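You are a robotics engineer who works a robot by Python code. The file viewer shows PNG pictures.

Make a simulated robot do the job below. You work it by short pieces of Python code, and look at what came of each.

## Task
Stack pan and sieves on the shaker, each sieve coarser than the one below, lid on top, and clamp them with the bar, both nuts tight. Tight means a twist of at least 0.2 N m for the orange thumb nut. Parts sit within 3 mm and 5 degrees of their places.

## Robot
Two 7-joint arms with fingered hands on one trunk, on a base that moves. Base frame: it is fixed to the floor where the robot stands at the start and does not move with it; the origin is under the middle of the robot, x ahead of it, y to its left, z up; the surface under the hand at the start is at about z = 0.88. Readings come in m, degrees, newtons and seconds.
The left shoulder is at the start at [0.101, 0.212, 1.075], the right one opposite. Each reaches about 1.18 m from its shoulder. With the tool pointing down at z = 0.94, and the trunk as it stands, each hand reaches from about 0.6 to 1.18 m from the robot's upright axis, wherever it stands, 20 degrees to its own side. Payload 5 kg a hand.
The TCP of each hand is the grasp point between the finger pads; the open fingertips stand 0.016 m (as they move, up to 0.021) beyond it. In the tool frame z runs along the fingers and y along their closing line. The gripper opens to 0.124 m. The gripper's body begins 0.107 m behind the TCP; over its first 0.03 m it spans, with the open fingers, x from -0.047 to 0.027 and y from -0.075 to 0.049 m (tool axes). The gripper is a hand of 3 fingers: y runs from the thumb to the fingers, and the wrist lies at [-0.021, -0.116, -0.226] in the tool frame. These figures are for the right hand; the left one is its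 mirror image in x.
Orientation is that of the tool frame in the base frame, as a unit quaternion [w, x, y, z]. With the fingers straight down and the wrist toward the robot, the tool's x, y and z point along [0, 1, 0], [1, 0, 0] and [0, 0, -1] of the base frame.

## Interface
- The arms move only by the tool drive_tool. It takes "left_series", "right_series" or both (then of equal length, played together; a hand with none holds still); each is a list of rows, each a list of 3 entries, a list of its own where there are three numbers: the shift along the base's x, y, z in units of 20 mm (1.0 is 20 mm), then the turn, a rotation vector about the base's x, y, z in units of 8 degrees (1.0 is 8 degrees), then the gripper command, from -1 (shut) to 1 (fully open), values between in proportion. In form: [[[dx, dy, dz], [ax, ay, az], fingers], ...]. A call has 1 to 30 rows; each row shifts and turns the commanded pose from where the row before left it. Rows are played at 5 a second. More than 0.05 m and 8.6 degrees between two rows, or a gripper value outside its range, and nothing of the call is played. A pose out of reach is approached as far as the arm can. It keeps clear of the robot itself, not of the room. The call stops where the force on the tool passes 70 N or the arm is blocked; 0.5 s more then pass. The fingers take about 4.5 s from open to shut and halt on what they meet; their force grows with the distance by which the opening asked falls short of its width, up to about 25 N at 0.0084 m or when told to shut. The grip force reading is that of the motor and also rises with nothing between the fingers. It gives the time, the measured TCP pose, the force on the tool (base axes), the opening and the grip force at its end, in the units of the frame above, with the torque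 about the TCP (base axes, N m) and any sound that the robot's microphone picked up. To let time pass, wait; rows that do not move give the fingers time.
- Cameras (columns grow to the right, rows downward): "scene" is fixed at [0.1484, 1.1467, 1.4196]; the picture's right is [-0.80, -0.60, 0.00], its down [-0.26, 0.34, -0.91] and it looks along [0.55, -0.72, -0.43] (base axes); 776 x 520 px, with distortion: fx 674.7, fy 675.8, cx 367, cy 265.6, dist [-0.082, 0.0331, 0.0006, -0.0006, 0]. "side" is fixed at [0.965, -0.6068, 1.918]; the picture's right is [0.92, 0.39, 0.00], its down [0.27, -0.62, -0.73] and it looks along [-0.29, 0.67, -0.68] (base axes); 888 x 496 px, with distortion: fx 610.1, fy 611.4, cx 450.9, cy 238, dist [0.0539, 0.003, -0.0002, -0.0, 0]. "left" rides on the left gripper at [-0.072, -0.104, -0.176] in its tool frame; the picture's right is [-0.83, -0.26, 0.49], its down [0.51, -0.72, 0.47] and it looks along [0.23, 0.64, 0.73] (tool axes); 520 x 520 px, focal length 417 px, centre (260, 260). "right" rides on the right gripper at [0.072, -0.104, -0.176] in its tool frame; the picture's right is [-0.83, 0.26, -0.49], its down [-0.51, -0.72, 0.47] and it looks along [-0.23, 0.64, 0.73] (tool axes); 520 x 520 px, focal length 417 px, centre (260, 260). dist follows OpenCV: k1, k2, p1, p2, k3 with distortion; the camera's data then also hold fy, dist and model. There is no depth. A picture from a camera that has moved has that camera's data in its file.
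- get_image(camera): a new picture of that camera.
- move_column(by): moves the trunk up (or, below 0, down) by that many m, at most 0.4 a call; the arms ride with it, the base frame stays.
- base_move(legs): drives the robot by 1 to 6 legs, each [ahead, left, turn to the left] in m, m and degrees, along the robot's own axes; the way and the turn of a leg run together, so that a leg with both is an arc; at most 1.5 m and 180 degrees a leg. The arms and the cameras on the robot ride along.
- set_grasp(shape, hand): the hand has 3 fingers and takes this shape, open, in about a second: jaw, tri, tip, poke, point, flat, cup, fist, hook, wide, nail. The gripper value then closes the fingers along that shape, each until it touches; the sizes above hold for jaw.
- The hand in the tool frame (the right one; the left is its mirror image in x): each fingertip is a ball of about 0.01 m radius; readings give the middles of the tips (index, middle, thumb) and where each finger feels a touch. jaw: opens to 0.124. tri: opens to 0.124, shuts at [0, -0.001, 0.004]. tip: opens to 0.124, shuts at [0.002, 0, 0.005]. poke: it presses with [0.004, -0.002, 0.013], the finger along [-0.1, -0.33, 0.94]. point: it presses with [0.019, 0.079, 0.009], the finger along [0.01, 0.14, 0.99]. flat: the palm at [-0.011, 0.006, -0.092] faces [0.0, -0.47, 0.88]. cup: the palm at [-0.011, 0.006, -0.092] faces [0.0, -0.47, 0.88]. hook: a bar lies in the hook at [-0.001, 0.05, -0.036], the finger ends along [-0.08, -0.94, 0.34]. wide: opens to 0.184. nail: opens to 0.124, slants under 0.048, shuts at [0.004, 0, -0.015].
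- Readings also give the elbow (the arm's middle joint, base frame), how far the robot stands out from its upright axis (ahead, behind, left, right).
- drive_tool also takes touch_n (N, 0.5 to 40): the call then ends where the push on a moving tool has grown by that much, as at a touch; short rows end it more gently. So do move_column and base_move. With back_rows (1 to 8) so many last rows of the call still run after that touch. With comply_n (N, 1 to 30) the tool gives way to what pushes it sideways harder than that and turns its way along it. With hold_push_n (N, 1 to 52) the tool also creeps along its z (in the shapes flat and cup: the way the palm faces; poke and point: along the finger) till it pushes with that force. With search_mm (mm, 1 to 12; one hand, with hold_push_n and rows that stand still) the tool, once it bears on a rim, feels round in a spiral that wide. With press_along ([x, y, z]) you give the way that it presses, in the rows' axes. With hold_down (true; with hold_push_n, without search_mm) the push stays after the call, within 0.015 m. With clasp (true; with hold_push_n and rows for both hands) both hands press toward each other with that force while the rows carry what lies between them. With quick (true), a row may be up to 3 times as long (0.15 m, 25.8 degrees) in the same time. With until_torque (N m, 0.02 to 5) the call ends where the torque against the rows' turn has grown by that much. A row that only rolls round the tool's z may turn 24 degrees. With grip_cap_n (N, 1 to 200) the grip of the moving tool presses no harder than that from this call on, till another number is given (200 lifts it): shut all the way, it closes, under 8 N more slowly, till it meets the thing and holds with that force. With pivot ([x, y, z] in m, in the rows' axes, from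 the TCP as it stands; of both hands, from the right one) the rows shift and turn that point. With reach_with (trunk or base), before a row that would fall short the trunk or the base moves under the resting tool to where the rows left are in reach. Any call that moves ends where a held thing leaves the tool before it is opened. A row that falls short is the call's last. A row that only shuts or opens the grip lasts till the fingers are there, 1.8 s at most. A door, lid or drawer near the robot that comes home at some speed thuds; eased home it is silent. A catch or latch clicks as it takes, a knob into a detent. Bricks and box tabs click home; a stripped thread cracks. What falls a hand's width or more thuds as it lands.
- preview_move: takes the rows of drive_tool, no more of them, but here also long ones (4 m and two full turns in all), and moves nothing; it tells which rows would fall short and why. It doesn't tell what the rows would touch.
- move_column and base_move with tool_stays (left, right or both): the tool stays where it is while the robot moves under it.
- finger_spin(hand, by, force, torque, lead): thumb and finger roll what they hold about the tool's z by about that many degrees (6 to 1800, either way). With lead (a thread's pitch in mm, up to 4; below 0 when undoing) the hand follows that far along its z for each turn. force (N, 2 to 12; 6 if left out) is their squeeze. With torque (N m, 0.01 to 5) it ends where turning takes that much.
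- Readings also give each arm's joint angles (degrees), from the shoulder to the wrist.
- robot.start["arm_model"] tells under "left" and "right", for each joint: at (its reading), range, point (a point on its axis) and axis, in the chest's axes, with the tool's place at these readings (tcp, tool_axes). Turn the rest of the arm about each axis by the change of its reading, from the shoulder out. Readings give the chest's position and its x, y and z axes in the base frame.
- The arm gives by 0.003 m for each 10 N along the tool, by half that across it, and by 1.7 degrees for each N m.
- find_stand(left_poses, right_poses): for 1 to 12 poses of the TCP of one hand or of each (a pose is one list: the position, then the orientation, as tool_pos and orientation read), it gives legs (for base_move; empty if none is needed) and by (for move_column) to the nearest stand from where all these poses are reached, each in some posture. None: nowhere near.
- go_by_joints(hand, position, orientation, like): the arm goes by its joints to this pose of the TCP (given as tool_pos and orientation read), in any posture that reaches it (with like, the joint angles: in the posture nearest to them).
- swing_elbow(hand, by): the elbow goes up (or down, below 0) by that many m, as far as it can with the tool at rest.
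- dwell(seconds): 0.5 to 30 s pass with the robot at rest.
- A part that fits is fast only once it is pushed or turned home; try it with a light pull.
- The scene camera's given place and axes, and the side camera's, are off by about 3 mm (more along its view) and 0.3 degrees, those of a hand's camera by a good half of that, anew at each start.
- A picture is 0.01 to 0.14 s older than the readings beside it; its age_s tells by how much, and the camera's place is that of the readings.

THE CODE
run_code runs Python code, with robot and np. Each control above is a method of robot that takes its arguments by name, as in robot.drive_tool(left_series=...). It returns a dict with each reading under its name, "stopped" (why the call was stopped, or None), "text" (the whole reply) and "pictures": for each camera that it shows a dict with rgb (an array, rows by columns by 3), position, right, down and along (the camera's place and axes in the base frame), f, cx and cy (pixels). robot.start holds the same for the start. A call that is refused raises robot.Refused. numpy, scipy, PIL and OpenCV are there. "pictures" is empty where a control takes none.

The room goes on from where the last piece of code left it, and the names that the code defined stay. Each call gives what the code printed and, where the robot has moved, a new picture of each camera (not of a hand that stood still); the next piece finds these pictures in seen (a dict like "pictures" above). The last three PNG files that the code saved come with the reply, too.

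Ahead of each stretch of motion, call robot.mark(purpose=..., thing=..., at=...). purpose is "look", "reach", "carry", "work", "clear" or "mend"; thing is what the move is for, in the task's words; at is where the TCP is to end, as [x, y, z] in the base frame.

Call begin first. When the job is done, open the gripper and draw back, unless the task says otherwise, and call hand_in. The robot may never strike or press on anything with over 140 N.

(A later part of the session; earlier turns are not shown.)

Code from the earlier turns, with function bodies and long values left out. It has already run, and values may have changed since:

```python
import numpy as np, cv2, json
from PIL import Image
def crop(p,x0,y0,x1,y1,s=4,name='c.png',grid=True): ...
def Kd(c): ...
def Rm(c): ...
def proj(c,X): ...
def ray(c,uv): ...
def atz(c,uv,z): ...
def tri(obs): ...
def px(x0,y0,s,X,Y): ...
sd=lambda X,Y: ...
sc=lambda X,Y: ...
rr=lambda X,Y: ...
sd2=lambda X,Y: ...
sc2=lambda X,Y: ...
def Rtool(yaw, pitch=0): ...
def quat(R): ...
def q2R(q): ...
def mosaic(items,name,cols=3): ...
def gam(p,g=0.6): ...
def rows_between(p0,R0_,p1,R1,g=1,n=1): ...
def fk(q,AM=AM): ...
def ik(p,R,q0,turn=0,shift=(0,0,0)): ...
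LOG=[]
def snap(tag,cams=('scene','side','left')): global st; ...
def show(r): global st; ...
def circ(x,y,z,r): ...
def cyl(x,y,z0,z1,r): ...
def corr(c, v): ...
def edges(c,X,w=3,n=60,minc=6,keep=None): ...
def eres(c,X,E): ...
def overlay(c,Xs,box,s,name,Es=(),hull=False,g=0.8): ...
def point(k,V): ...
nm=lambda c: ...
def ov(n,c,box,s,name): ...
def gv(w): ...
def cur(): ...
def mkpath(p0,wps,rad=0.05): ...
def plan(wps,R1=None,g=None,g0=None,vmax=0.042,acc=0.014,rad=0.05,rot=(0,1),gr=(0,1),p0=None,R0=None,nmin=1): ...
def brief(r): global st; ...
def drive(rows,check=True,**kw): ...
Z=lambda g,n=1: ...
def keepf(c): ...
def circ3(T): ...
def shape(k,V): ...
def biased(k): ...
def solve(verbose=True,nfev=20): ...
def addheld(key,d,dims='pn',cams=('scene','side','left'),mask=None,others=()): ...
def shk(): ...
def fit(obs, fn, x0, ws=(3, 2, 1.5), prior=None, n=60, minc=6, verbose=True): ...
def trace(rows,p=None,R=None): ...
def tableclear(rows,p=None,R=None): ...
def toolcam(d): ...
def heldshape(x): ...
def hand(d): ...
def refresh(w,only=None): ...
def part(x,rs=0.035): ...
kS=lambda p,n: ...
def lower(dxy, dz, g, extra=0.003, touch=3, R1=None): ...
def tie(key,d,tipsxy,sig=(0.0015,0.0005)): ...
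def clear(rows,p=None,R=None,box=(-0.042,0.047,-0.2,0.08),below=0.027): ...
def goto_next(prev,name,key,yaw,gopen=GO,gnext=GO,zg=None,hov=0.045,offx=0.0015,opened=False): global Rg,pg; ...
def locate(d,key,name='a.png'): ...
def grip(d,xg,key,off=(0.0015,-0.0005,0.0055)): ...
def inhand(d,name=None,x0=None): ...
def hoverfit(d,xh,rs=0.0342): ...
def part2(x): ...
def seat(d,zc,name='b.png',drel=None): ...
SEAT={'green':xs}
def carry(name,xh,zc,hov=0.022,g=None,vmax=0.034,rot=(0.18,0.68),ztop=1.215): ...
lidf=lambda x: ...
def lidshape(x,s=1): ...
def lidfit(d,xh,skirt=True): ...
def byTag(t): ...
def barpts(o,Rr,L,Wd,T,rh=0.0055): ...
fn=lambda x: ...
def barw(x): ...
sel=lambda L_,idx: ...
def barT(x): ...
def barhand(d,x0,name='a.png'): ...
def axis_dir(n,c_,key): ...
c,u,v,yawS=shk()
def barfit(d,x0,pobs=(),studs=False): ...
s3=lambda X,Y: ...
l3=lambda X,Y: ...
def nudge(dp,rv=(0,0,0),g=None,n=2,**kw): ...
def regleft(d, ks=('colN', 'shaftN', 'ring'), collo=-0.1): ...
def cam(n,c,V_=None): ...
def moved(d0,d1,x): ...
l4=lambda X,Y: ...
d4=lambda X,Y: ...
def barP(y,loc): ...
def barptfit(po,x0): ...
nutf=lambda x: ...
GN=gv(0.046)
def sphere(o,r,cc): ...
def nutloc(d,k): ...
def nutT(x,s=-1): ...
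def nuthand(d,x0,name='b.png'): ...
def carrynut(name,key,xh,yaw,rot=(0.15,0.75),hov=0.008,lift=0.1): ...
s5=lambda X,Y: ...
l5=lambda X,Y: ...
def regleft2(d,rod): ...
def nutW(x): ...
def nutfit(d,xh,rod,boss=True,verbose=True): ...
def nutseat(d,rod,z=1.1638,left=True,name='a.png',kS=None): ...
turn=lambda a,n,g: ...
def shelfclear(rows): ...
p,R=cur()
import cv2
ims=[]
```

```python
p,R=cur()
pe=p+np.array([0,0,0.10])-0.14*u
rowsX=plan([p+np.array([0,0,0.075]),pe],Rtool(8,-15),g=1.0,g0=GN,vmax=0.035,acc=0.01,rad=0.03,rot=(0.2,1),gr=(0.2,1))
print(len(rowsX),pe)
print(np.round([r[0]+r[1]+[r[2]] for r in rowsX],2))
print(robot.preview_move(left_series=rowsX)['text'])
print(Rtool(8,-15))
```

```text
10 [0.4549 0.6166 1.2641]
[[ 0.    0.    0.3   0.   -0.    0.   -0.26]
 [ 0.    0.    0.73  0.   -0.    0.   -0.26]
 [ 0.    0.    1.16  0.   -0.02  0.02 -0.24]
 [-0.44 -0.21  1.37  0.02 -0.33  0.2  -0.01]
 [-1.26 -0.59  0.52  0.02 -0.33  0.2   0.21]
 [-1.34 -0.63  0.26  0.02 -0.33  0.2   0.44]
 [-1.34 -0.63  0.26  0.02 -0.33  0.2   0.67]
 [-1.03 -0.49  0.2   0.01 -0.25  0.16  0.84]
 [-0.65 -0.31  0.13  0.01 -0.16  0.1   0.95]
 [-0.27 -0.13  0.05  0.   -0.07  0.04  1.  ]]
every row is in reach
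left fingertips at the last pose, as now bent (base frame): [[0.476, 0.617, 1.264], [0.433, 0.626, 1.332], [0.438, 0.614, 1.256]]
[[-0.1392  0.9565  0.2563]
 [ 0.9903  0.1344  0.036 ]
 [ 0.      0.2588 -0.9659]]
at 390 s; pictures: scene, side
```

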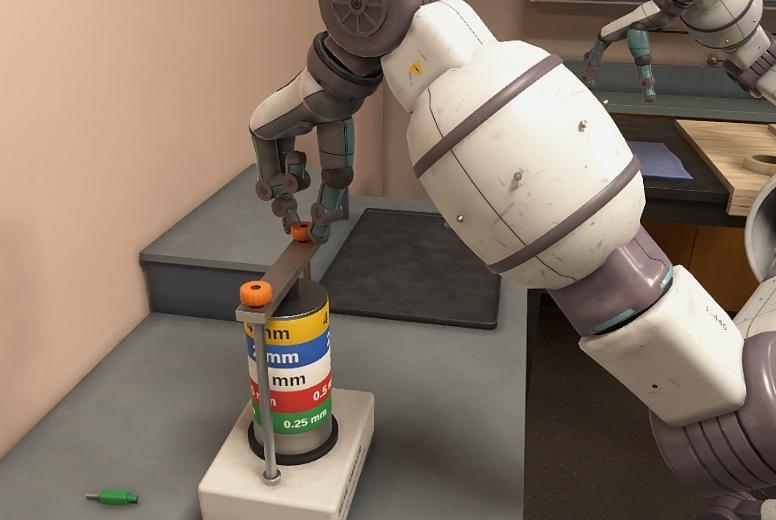

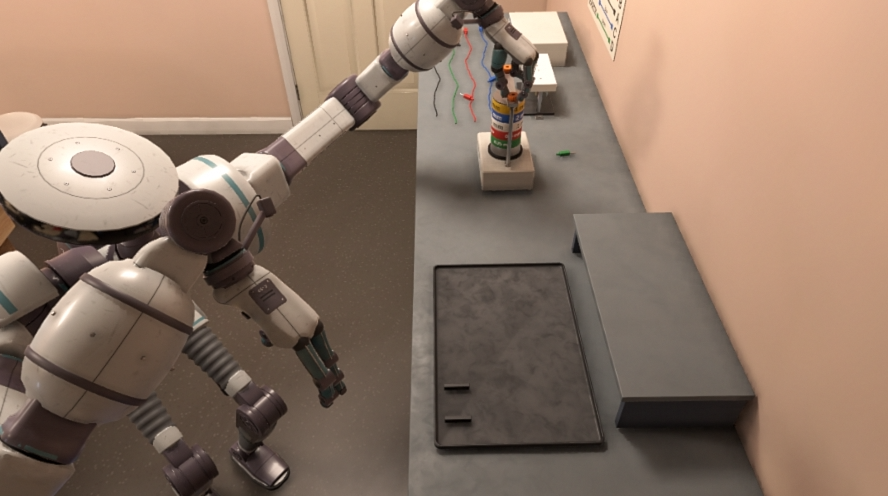

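```python
def reg(a,b,box):
    x0,y0,x1,y1=box
    A=cv2.cvtColor(np.ascontiguousarray(a).astype(np.uint8),cv2.COLOR_RGB2GRAY).astype(np.float32)
    B=cv2.cvtColor(np.ascontiguousarray(b).astype(np.uint8),cv2.COLOR_RGB2GRAY).astype(np.float32)
    W=np.array([[1,0,x0],[0,1,y0]],np.float32)
    cc,W=cv2.findTransformECC(A[y0:y1,x0:x1].copy(),B,W,cv2.MOTION_TRANSLATION,(3,100,1e-6),None,1)
    return np.round([W[0,2]-x0,W[1,2]-y0,cc],3)
ref=LOG[66]['scene']['rgb']
for i in (52,54,55,65,67,72,74,77,78):
    b=LOG[i]['scene']['rgb']
    out=[]
    for nm,box in (('barF',(232,309,270,327)),('nutF',(237,278,275,308)),('knurl',(244,296,268,303)),('barmid',(278,255,312,285))):
        try: out.append((nm,reg(ref,b,box).tolist()))
        except Exception as e: out.append((nm,None))
    print(LOG[i]['tag'],out)
```

```text
tip_open [('barF', [0.065, -0.359, 0.847]), ('nutF', [2.481, 4.615, 0.416]), ('knurl', None), ('barmid', [-1.019, 0.739, 0.959])]
nutA_at [('barF', [0.11, -0.432, 0.8]), ('nutF', [2.603, 4.737, 0.401]), ('knurl', None), ('barmid', [-0.721, 0.514, 0.979])]
nutA_grip [('barF', [0.115, -0.458, 0.799]), ('nutF', [2.589, 4.671, 0.4]), ('knurl', None), ('barmid', [-0.74, 0.505, 0.979])]
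nutA_released [('barF', [-0.126, 0.354, 0.886]), ('nutF', [-2.689, 1.001, 0.511]), ('knurl', None), ('barmid', [-4.629, 7.83, 0.566])]
nutB_at [('barF', [0.018, -0.002, 0.999]), ('nutF', [-0.005, 0.002, 1.0]), ('knurl', [-0.011, -0.004, 0.998]), ('barmid', [-0.013, -0.007, 0.999])]
nutB_on [('barF', [-0.05, 0.024, 0.992]), ('nutF', [-0.14, 0.014, 0.99]), ('knurl', [-0.46, -0.23, 0.976]), ('barmid', [-1.163, 1.342, 0.937])]
nutB_spin2 [('barF', [-0.034, 0.009, 0.993]), ('nutF', [-0.147, 0.029, 0.987]), ('knurl', [-0.414, -0.288, 0.975]), ('barmid', [-1.15, 1.414, 0.927])]
n2g [('barF', [-0.056, 0.101, 0.986]), ('nutF', [-0.116, 0.184, 0.983]), ('knurl', [-0.352, -0.119, 0.977]), ('barmid', [-1.209, 1.667, 0.926])]
n2t [('barF', [-0.057, 0.118, 0.987]), ('nutF', [-0.138, 0.144, 0.986]), ('knurl', [-0.533, -0.05, 0.958]), ('barmid', [-1.422, 2.556, 0.883])]
at 390 s; pictures: none, as the robot has not moved
```

```python
robot.mark(purpose='clear',thing='second thumb nut',at=pe.round(4).tolist())
r=drive(Z(GN),check=False)
assert r['left_gripper_width']>0.036 and r['stopped'] is None
r=drive(rowsX,check=False)
d=snap('final')
```

```text
t 391.8 p [0.5816, 0.6762, 1.1643] yaw -1.5 z [ 0.007  0.001 -1.   ] F [-0.3, 0.7, -0.3] T [0.03, 0.01, 0.0] w 0.0464 f 0.1 stopped None
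  tips [[0.0001, 0.0328, 0.0049], [0.0127, -0.0048, -0.0561], [-0.0002, -0.0341, 0.0033]] q [-41.4, 74.6, 125.1, 84.7, 86.8, -98.9, -8.1] el [0.162, 0.6115, 1.0743]
  > left_mean force: [-0.19, -0.26, -0.28]
  > left joints allow a turn about the tool's z of: [50.0, -70.0]
t 394.2 p [0.4567, 0.6174, 1.2651] yaw 7.2 z [ 0.252  0.037 -0.967] F [0.1, -0.5, -1.1] T [0.0, -0.01, 0.0] w 0.0989 f 0.1 stopped None
  tips [[-0.0007, 0.0582, 0.0051], [0.0131, -0.0039, -0.056], [0.0004, -0.0588, 0.0039]] q [-33.1, 68.2, 137.5, 102.6, 86.1, -105.0, 7.0] el [0.1086, 0.611, 1.0449]
  > left joints allow a turn about the tool's z of: [60.0, -50.0]
at 395 s; pictures: scene, left, side
```

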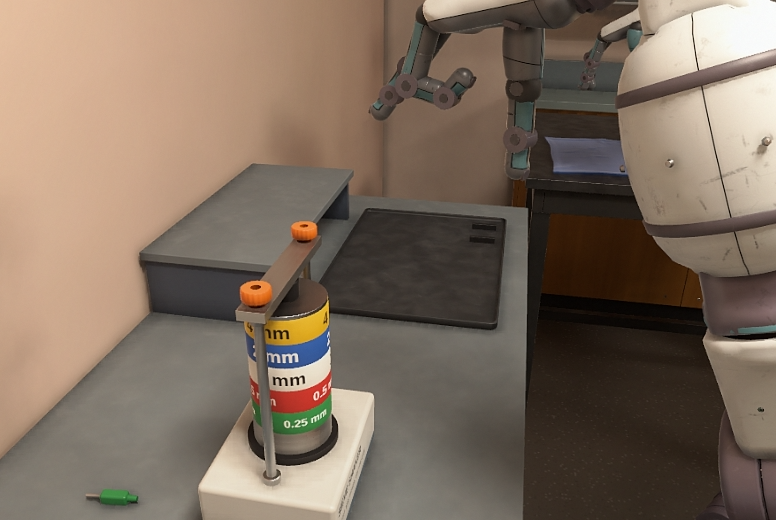

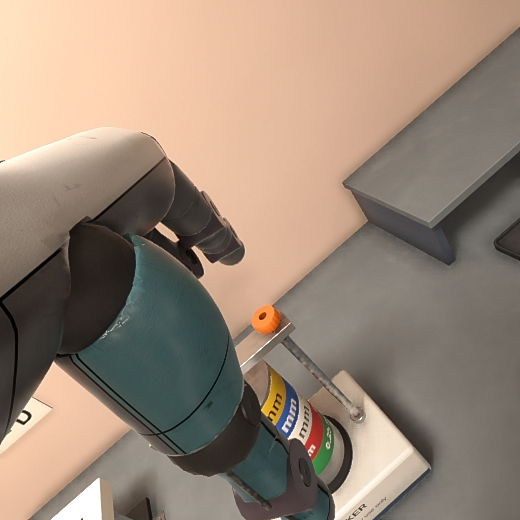

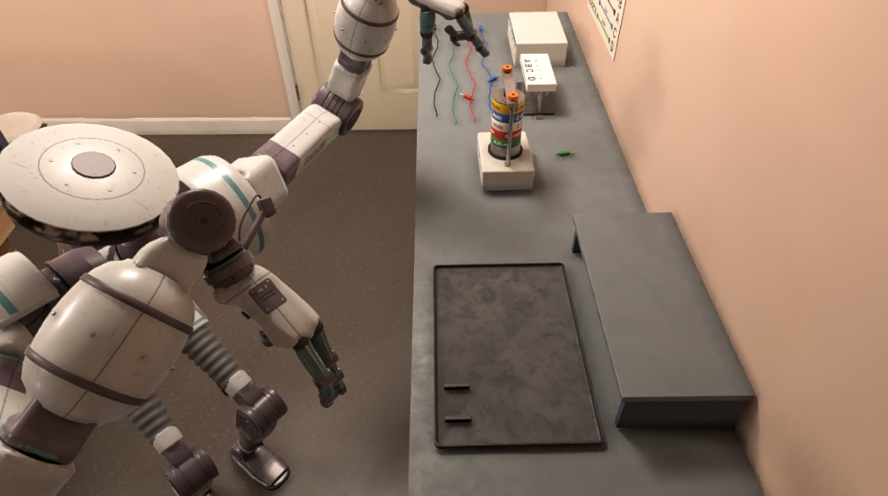

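```python
for rod in 'NF': nutseat(d,rod,left=False,name=None,kS=lambda p,n:True)
for nm,box in (('barF',(232,309,270,327)),('nutF',(237,278,275,308)),('knurl',(244,296,268,303)),('barmid',(278,255,312,285)),('yellow',(268,320,335,342)),('blue',(268,345,335,368)),('white',(270,368,335,390)),('red',(272,390,335,412)),('green',(275,412,335,435)),('pan',(277,432,342,466)),('base',(195,440,380,515))):
    print(nm,reg(ref,d['scene']['rgb'],box))
crop(d['scene'],190,205,400,515,3,'s.png')
s0=robot.start['pictures']
Image.fromarray(np.hstack([s0['scene']['rgb'],d['scene']['rgb']]).astype(np.uint8)).save('c1.png')
Image.fromarray(np.hstack([s0['side']['rgb'][:,380:780],d['side']['rgb'][:,380:780]]).astype(np.uint8)).resize((1600,992)).save('c2.png')
print(SEAT)
```

```text
nut top z 1.1634 off [-0.0001 -0.0001] tilt [ 0.1356 -0.1987]
nut top z 1.1634 off [0.0001 0.0001] tilt [-0.0602  0.4576]
barF [-0.053  0.021  0.991]
nutF [-0.093 -0.024  0.995]
knurl [-0.426 -0.124  0.972]
barmid [-0.939  0.991  0.964]
yellow [-0.013 -0.007  0.997]
blue [-0.014  0.028  0.997]
white [-0.014  0.013  0.997]
red [ 0.013 -0.007  0.999]
green [0.004 0.007 0.997]
pan [-0.03   0.003  0.999]
base [-0.046 -0.023  0.999]
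{'green': array([0.554 , 0.7375, 0.9982, 0.0145, 0.0083, 0.037 ]), 'pan': array([0.553 , 0.7385, 0.9722, 0.0063, 0.0231, 0.037 ]), 'red': array([ 0.5525,  0.7377,  1.0238, -0.002 ,  0.0171,  0.0369]), 'white': array([ 0.5519,  0.7372,  1.05  ,  0.0163, -0.005 ,  0.0367]), 'blue': array([0.5526, 0.7365, 1.0758, 0.0006, 0.0136, 0.0361]), 'yellow': array([ 0.5521,  0.7381,  1.1027,  0.0104, -0.0053,  0.0369]), 'lid': array([ 0.5521,  0.7388,  1.1198, -0.0006, -0.0091])}
at 395 s; pictures: s.png, c1.png, c2.png
```

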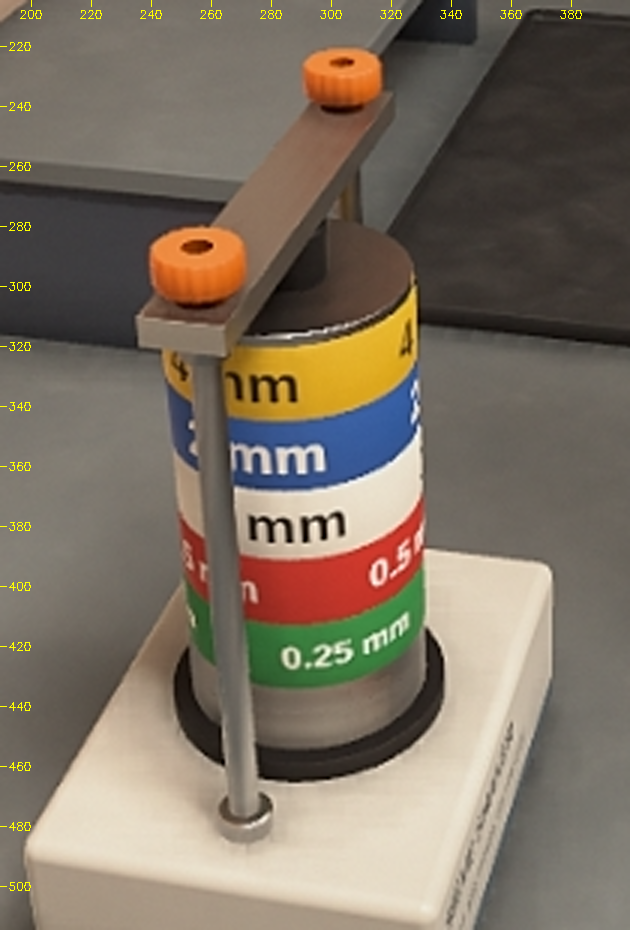

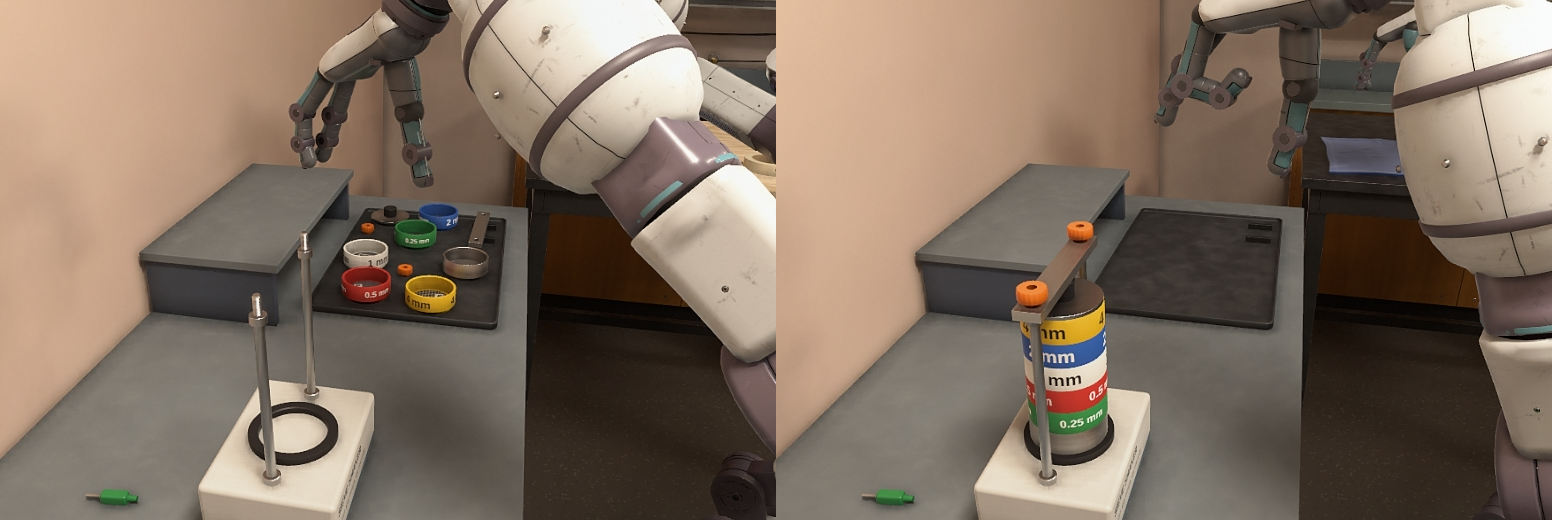

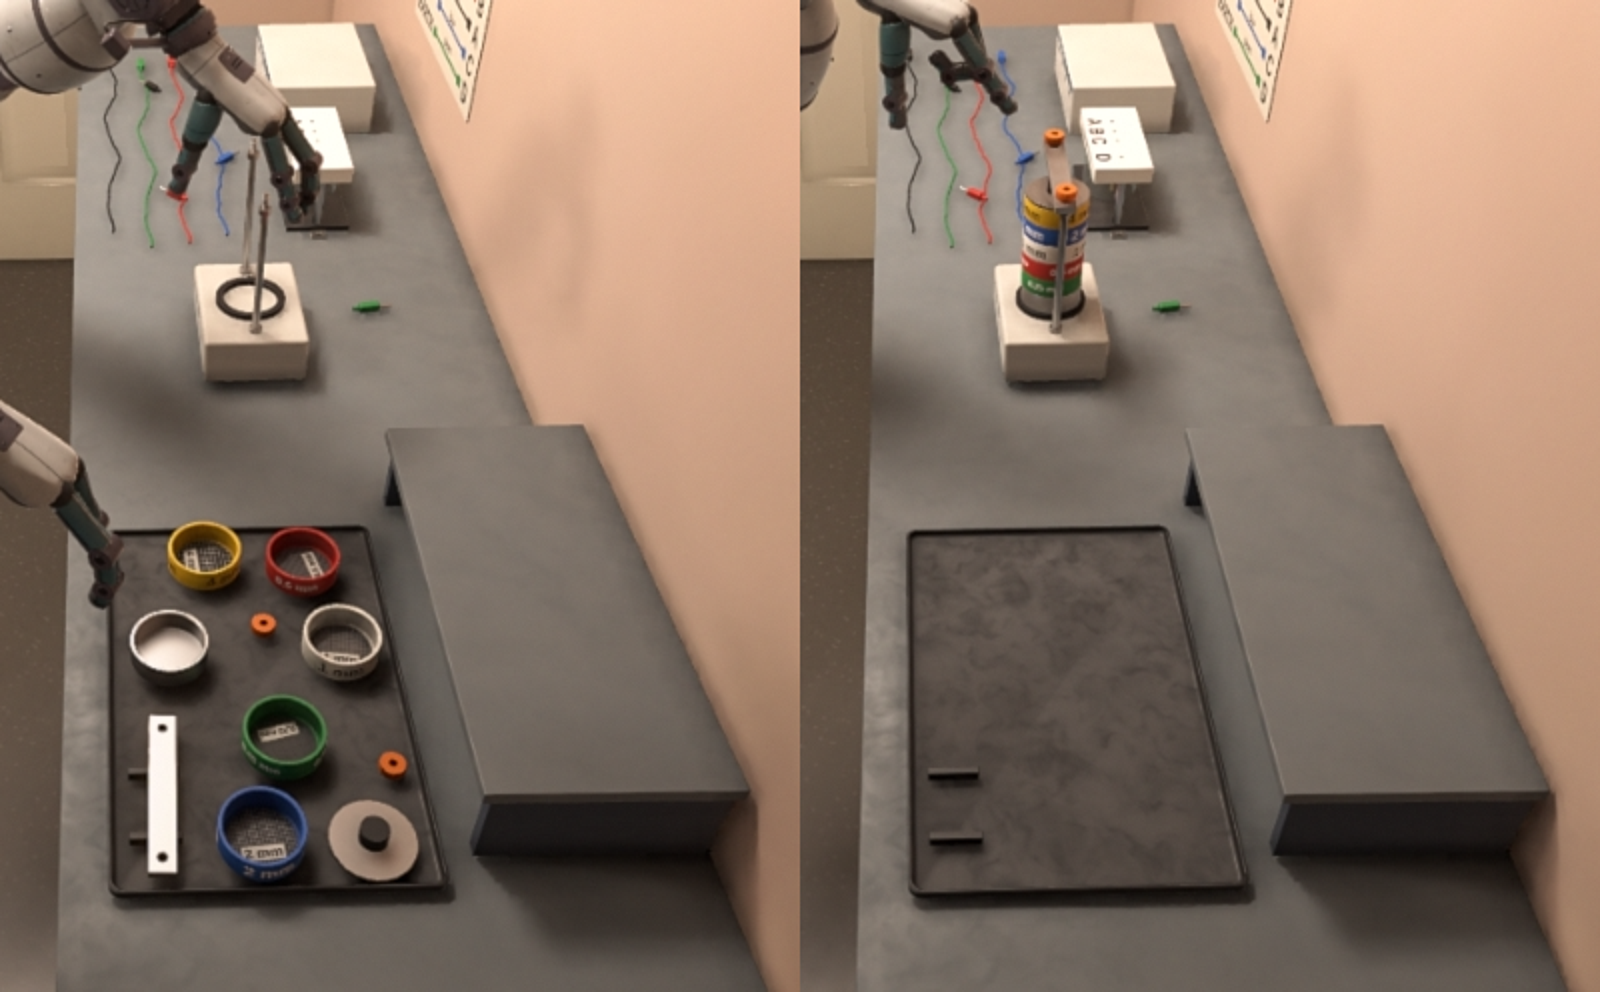

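Request:
hand_in()

```text
Handed in.
```

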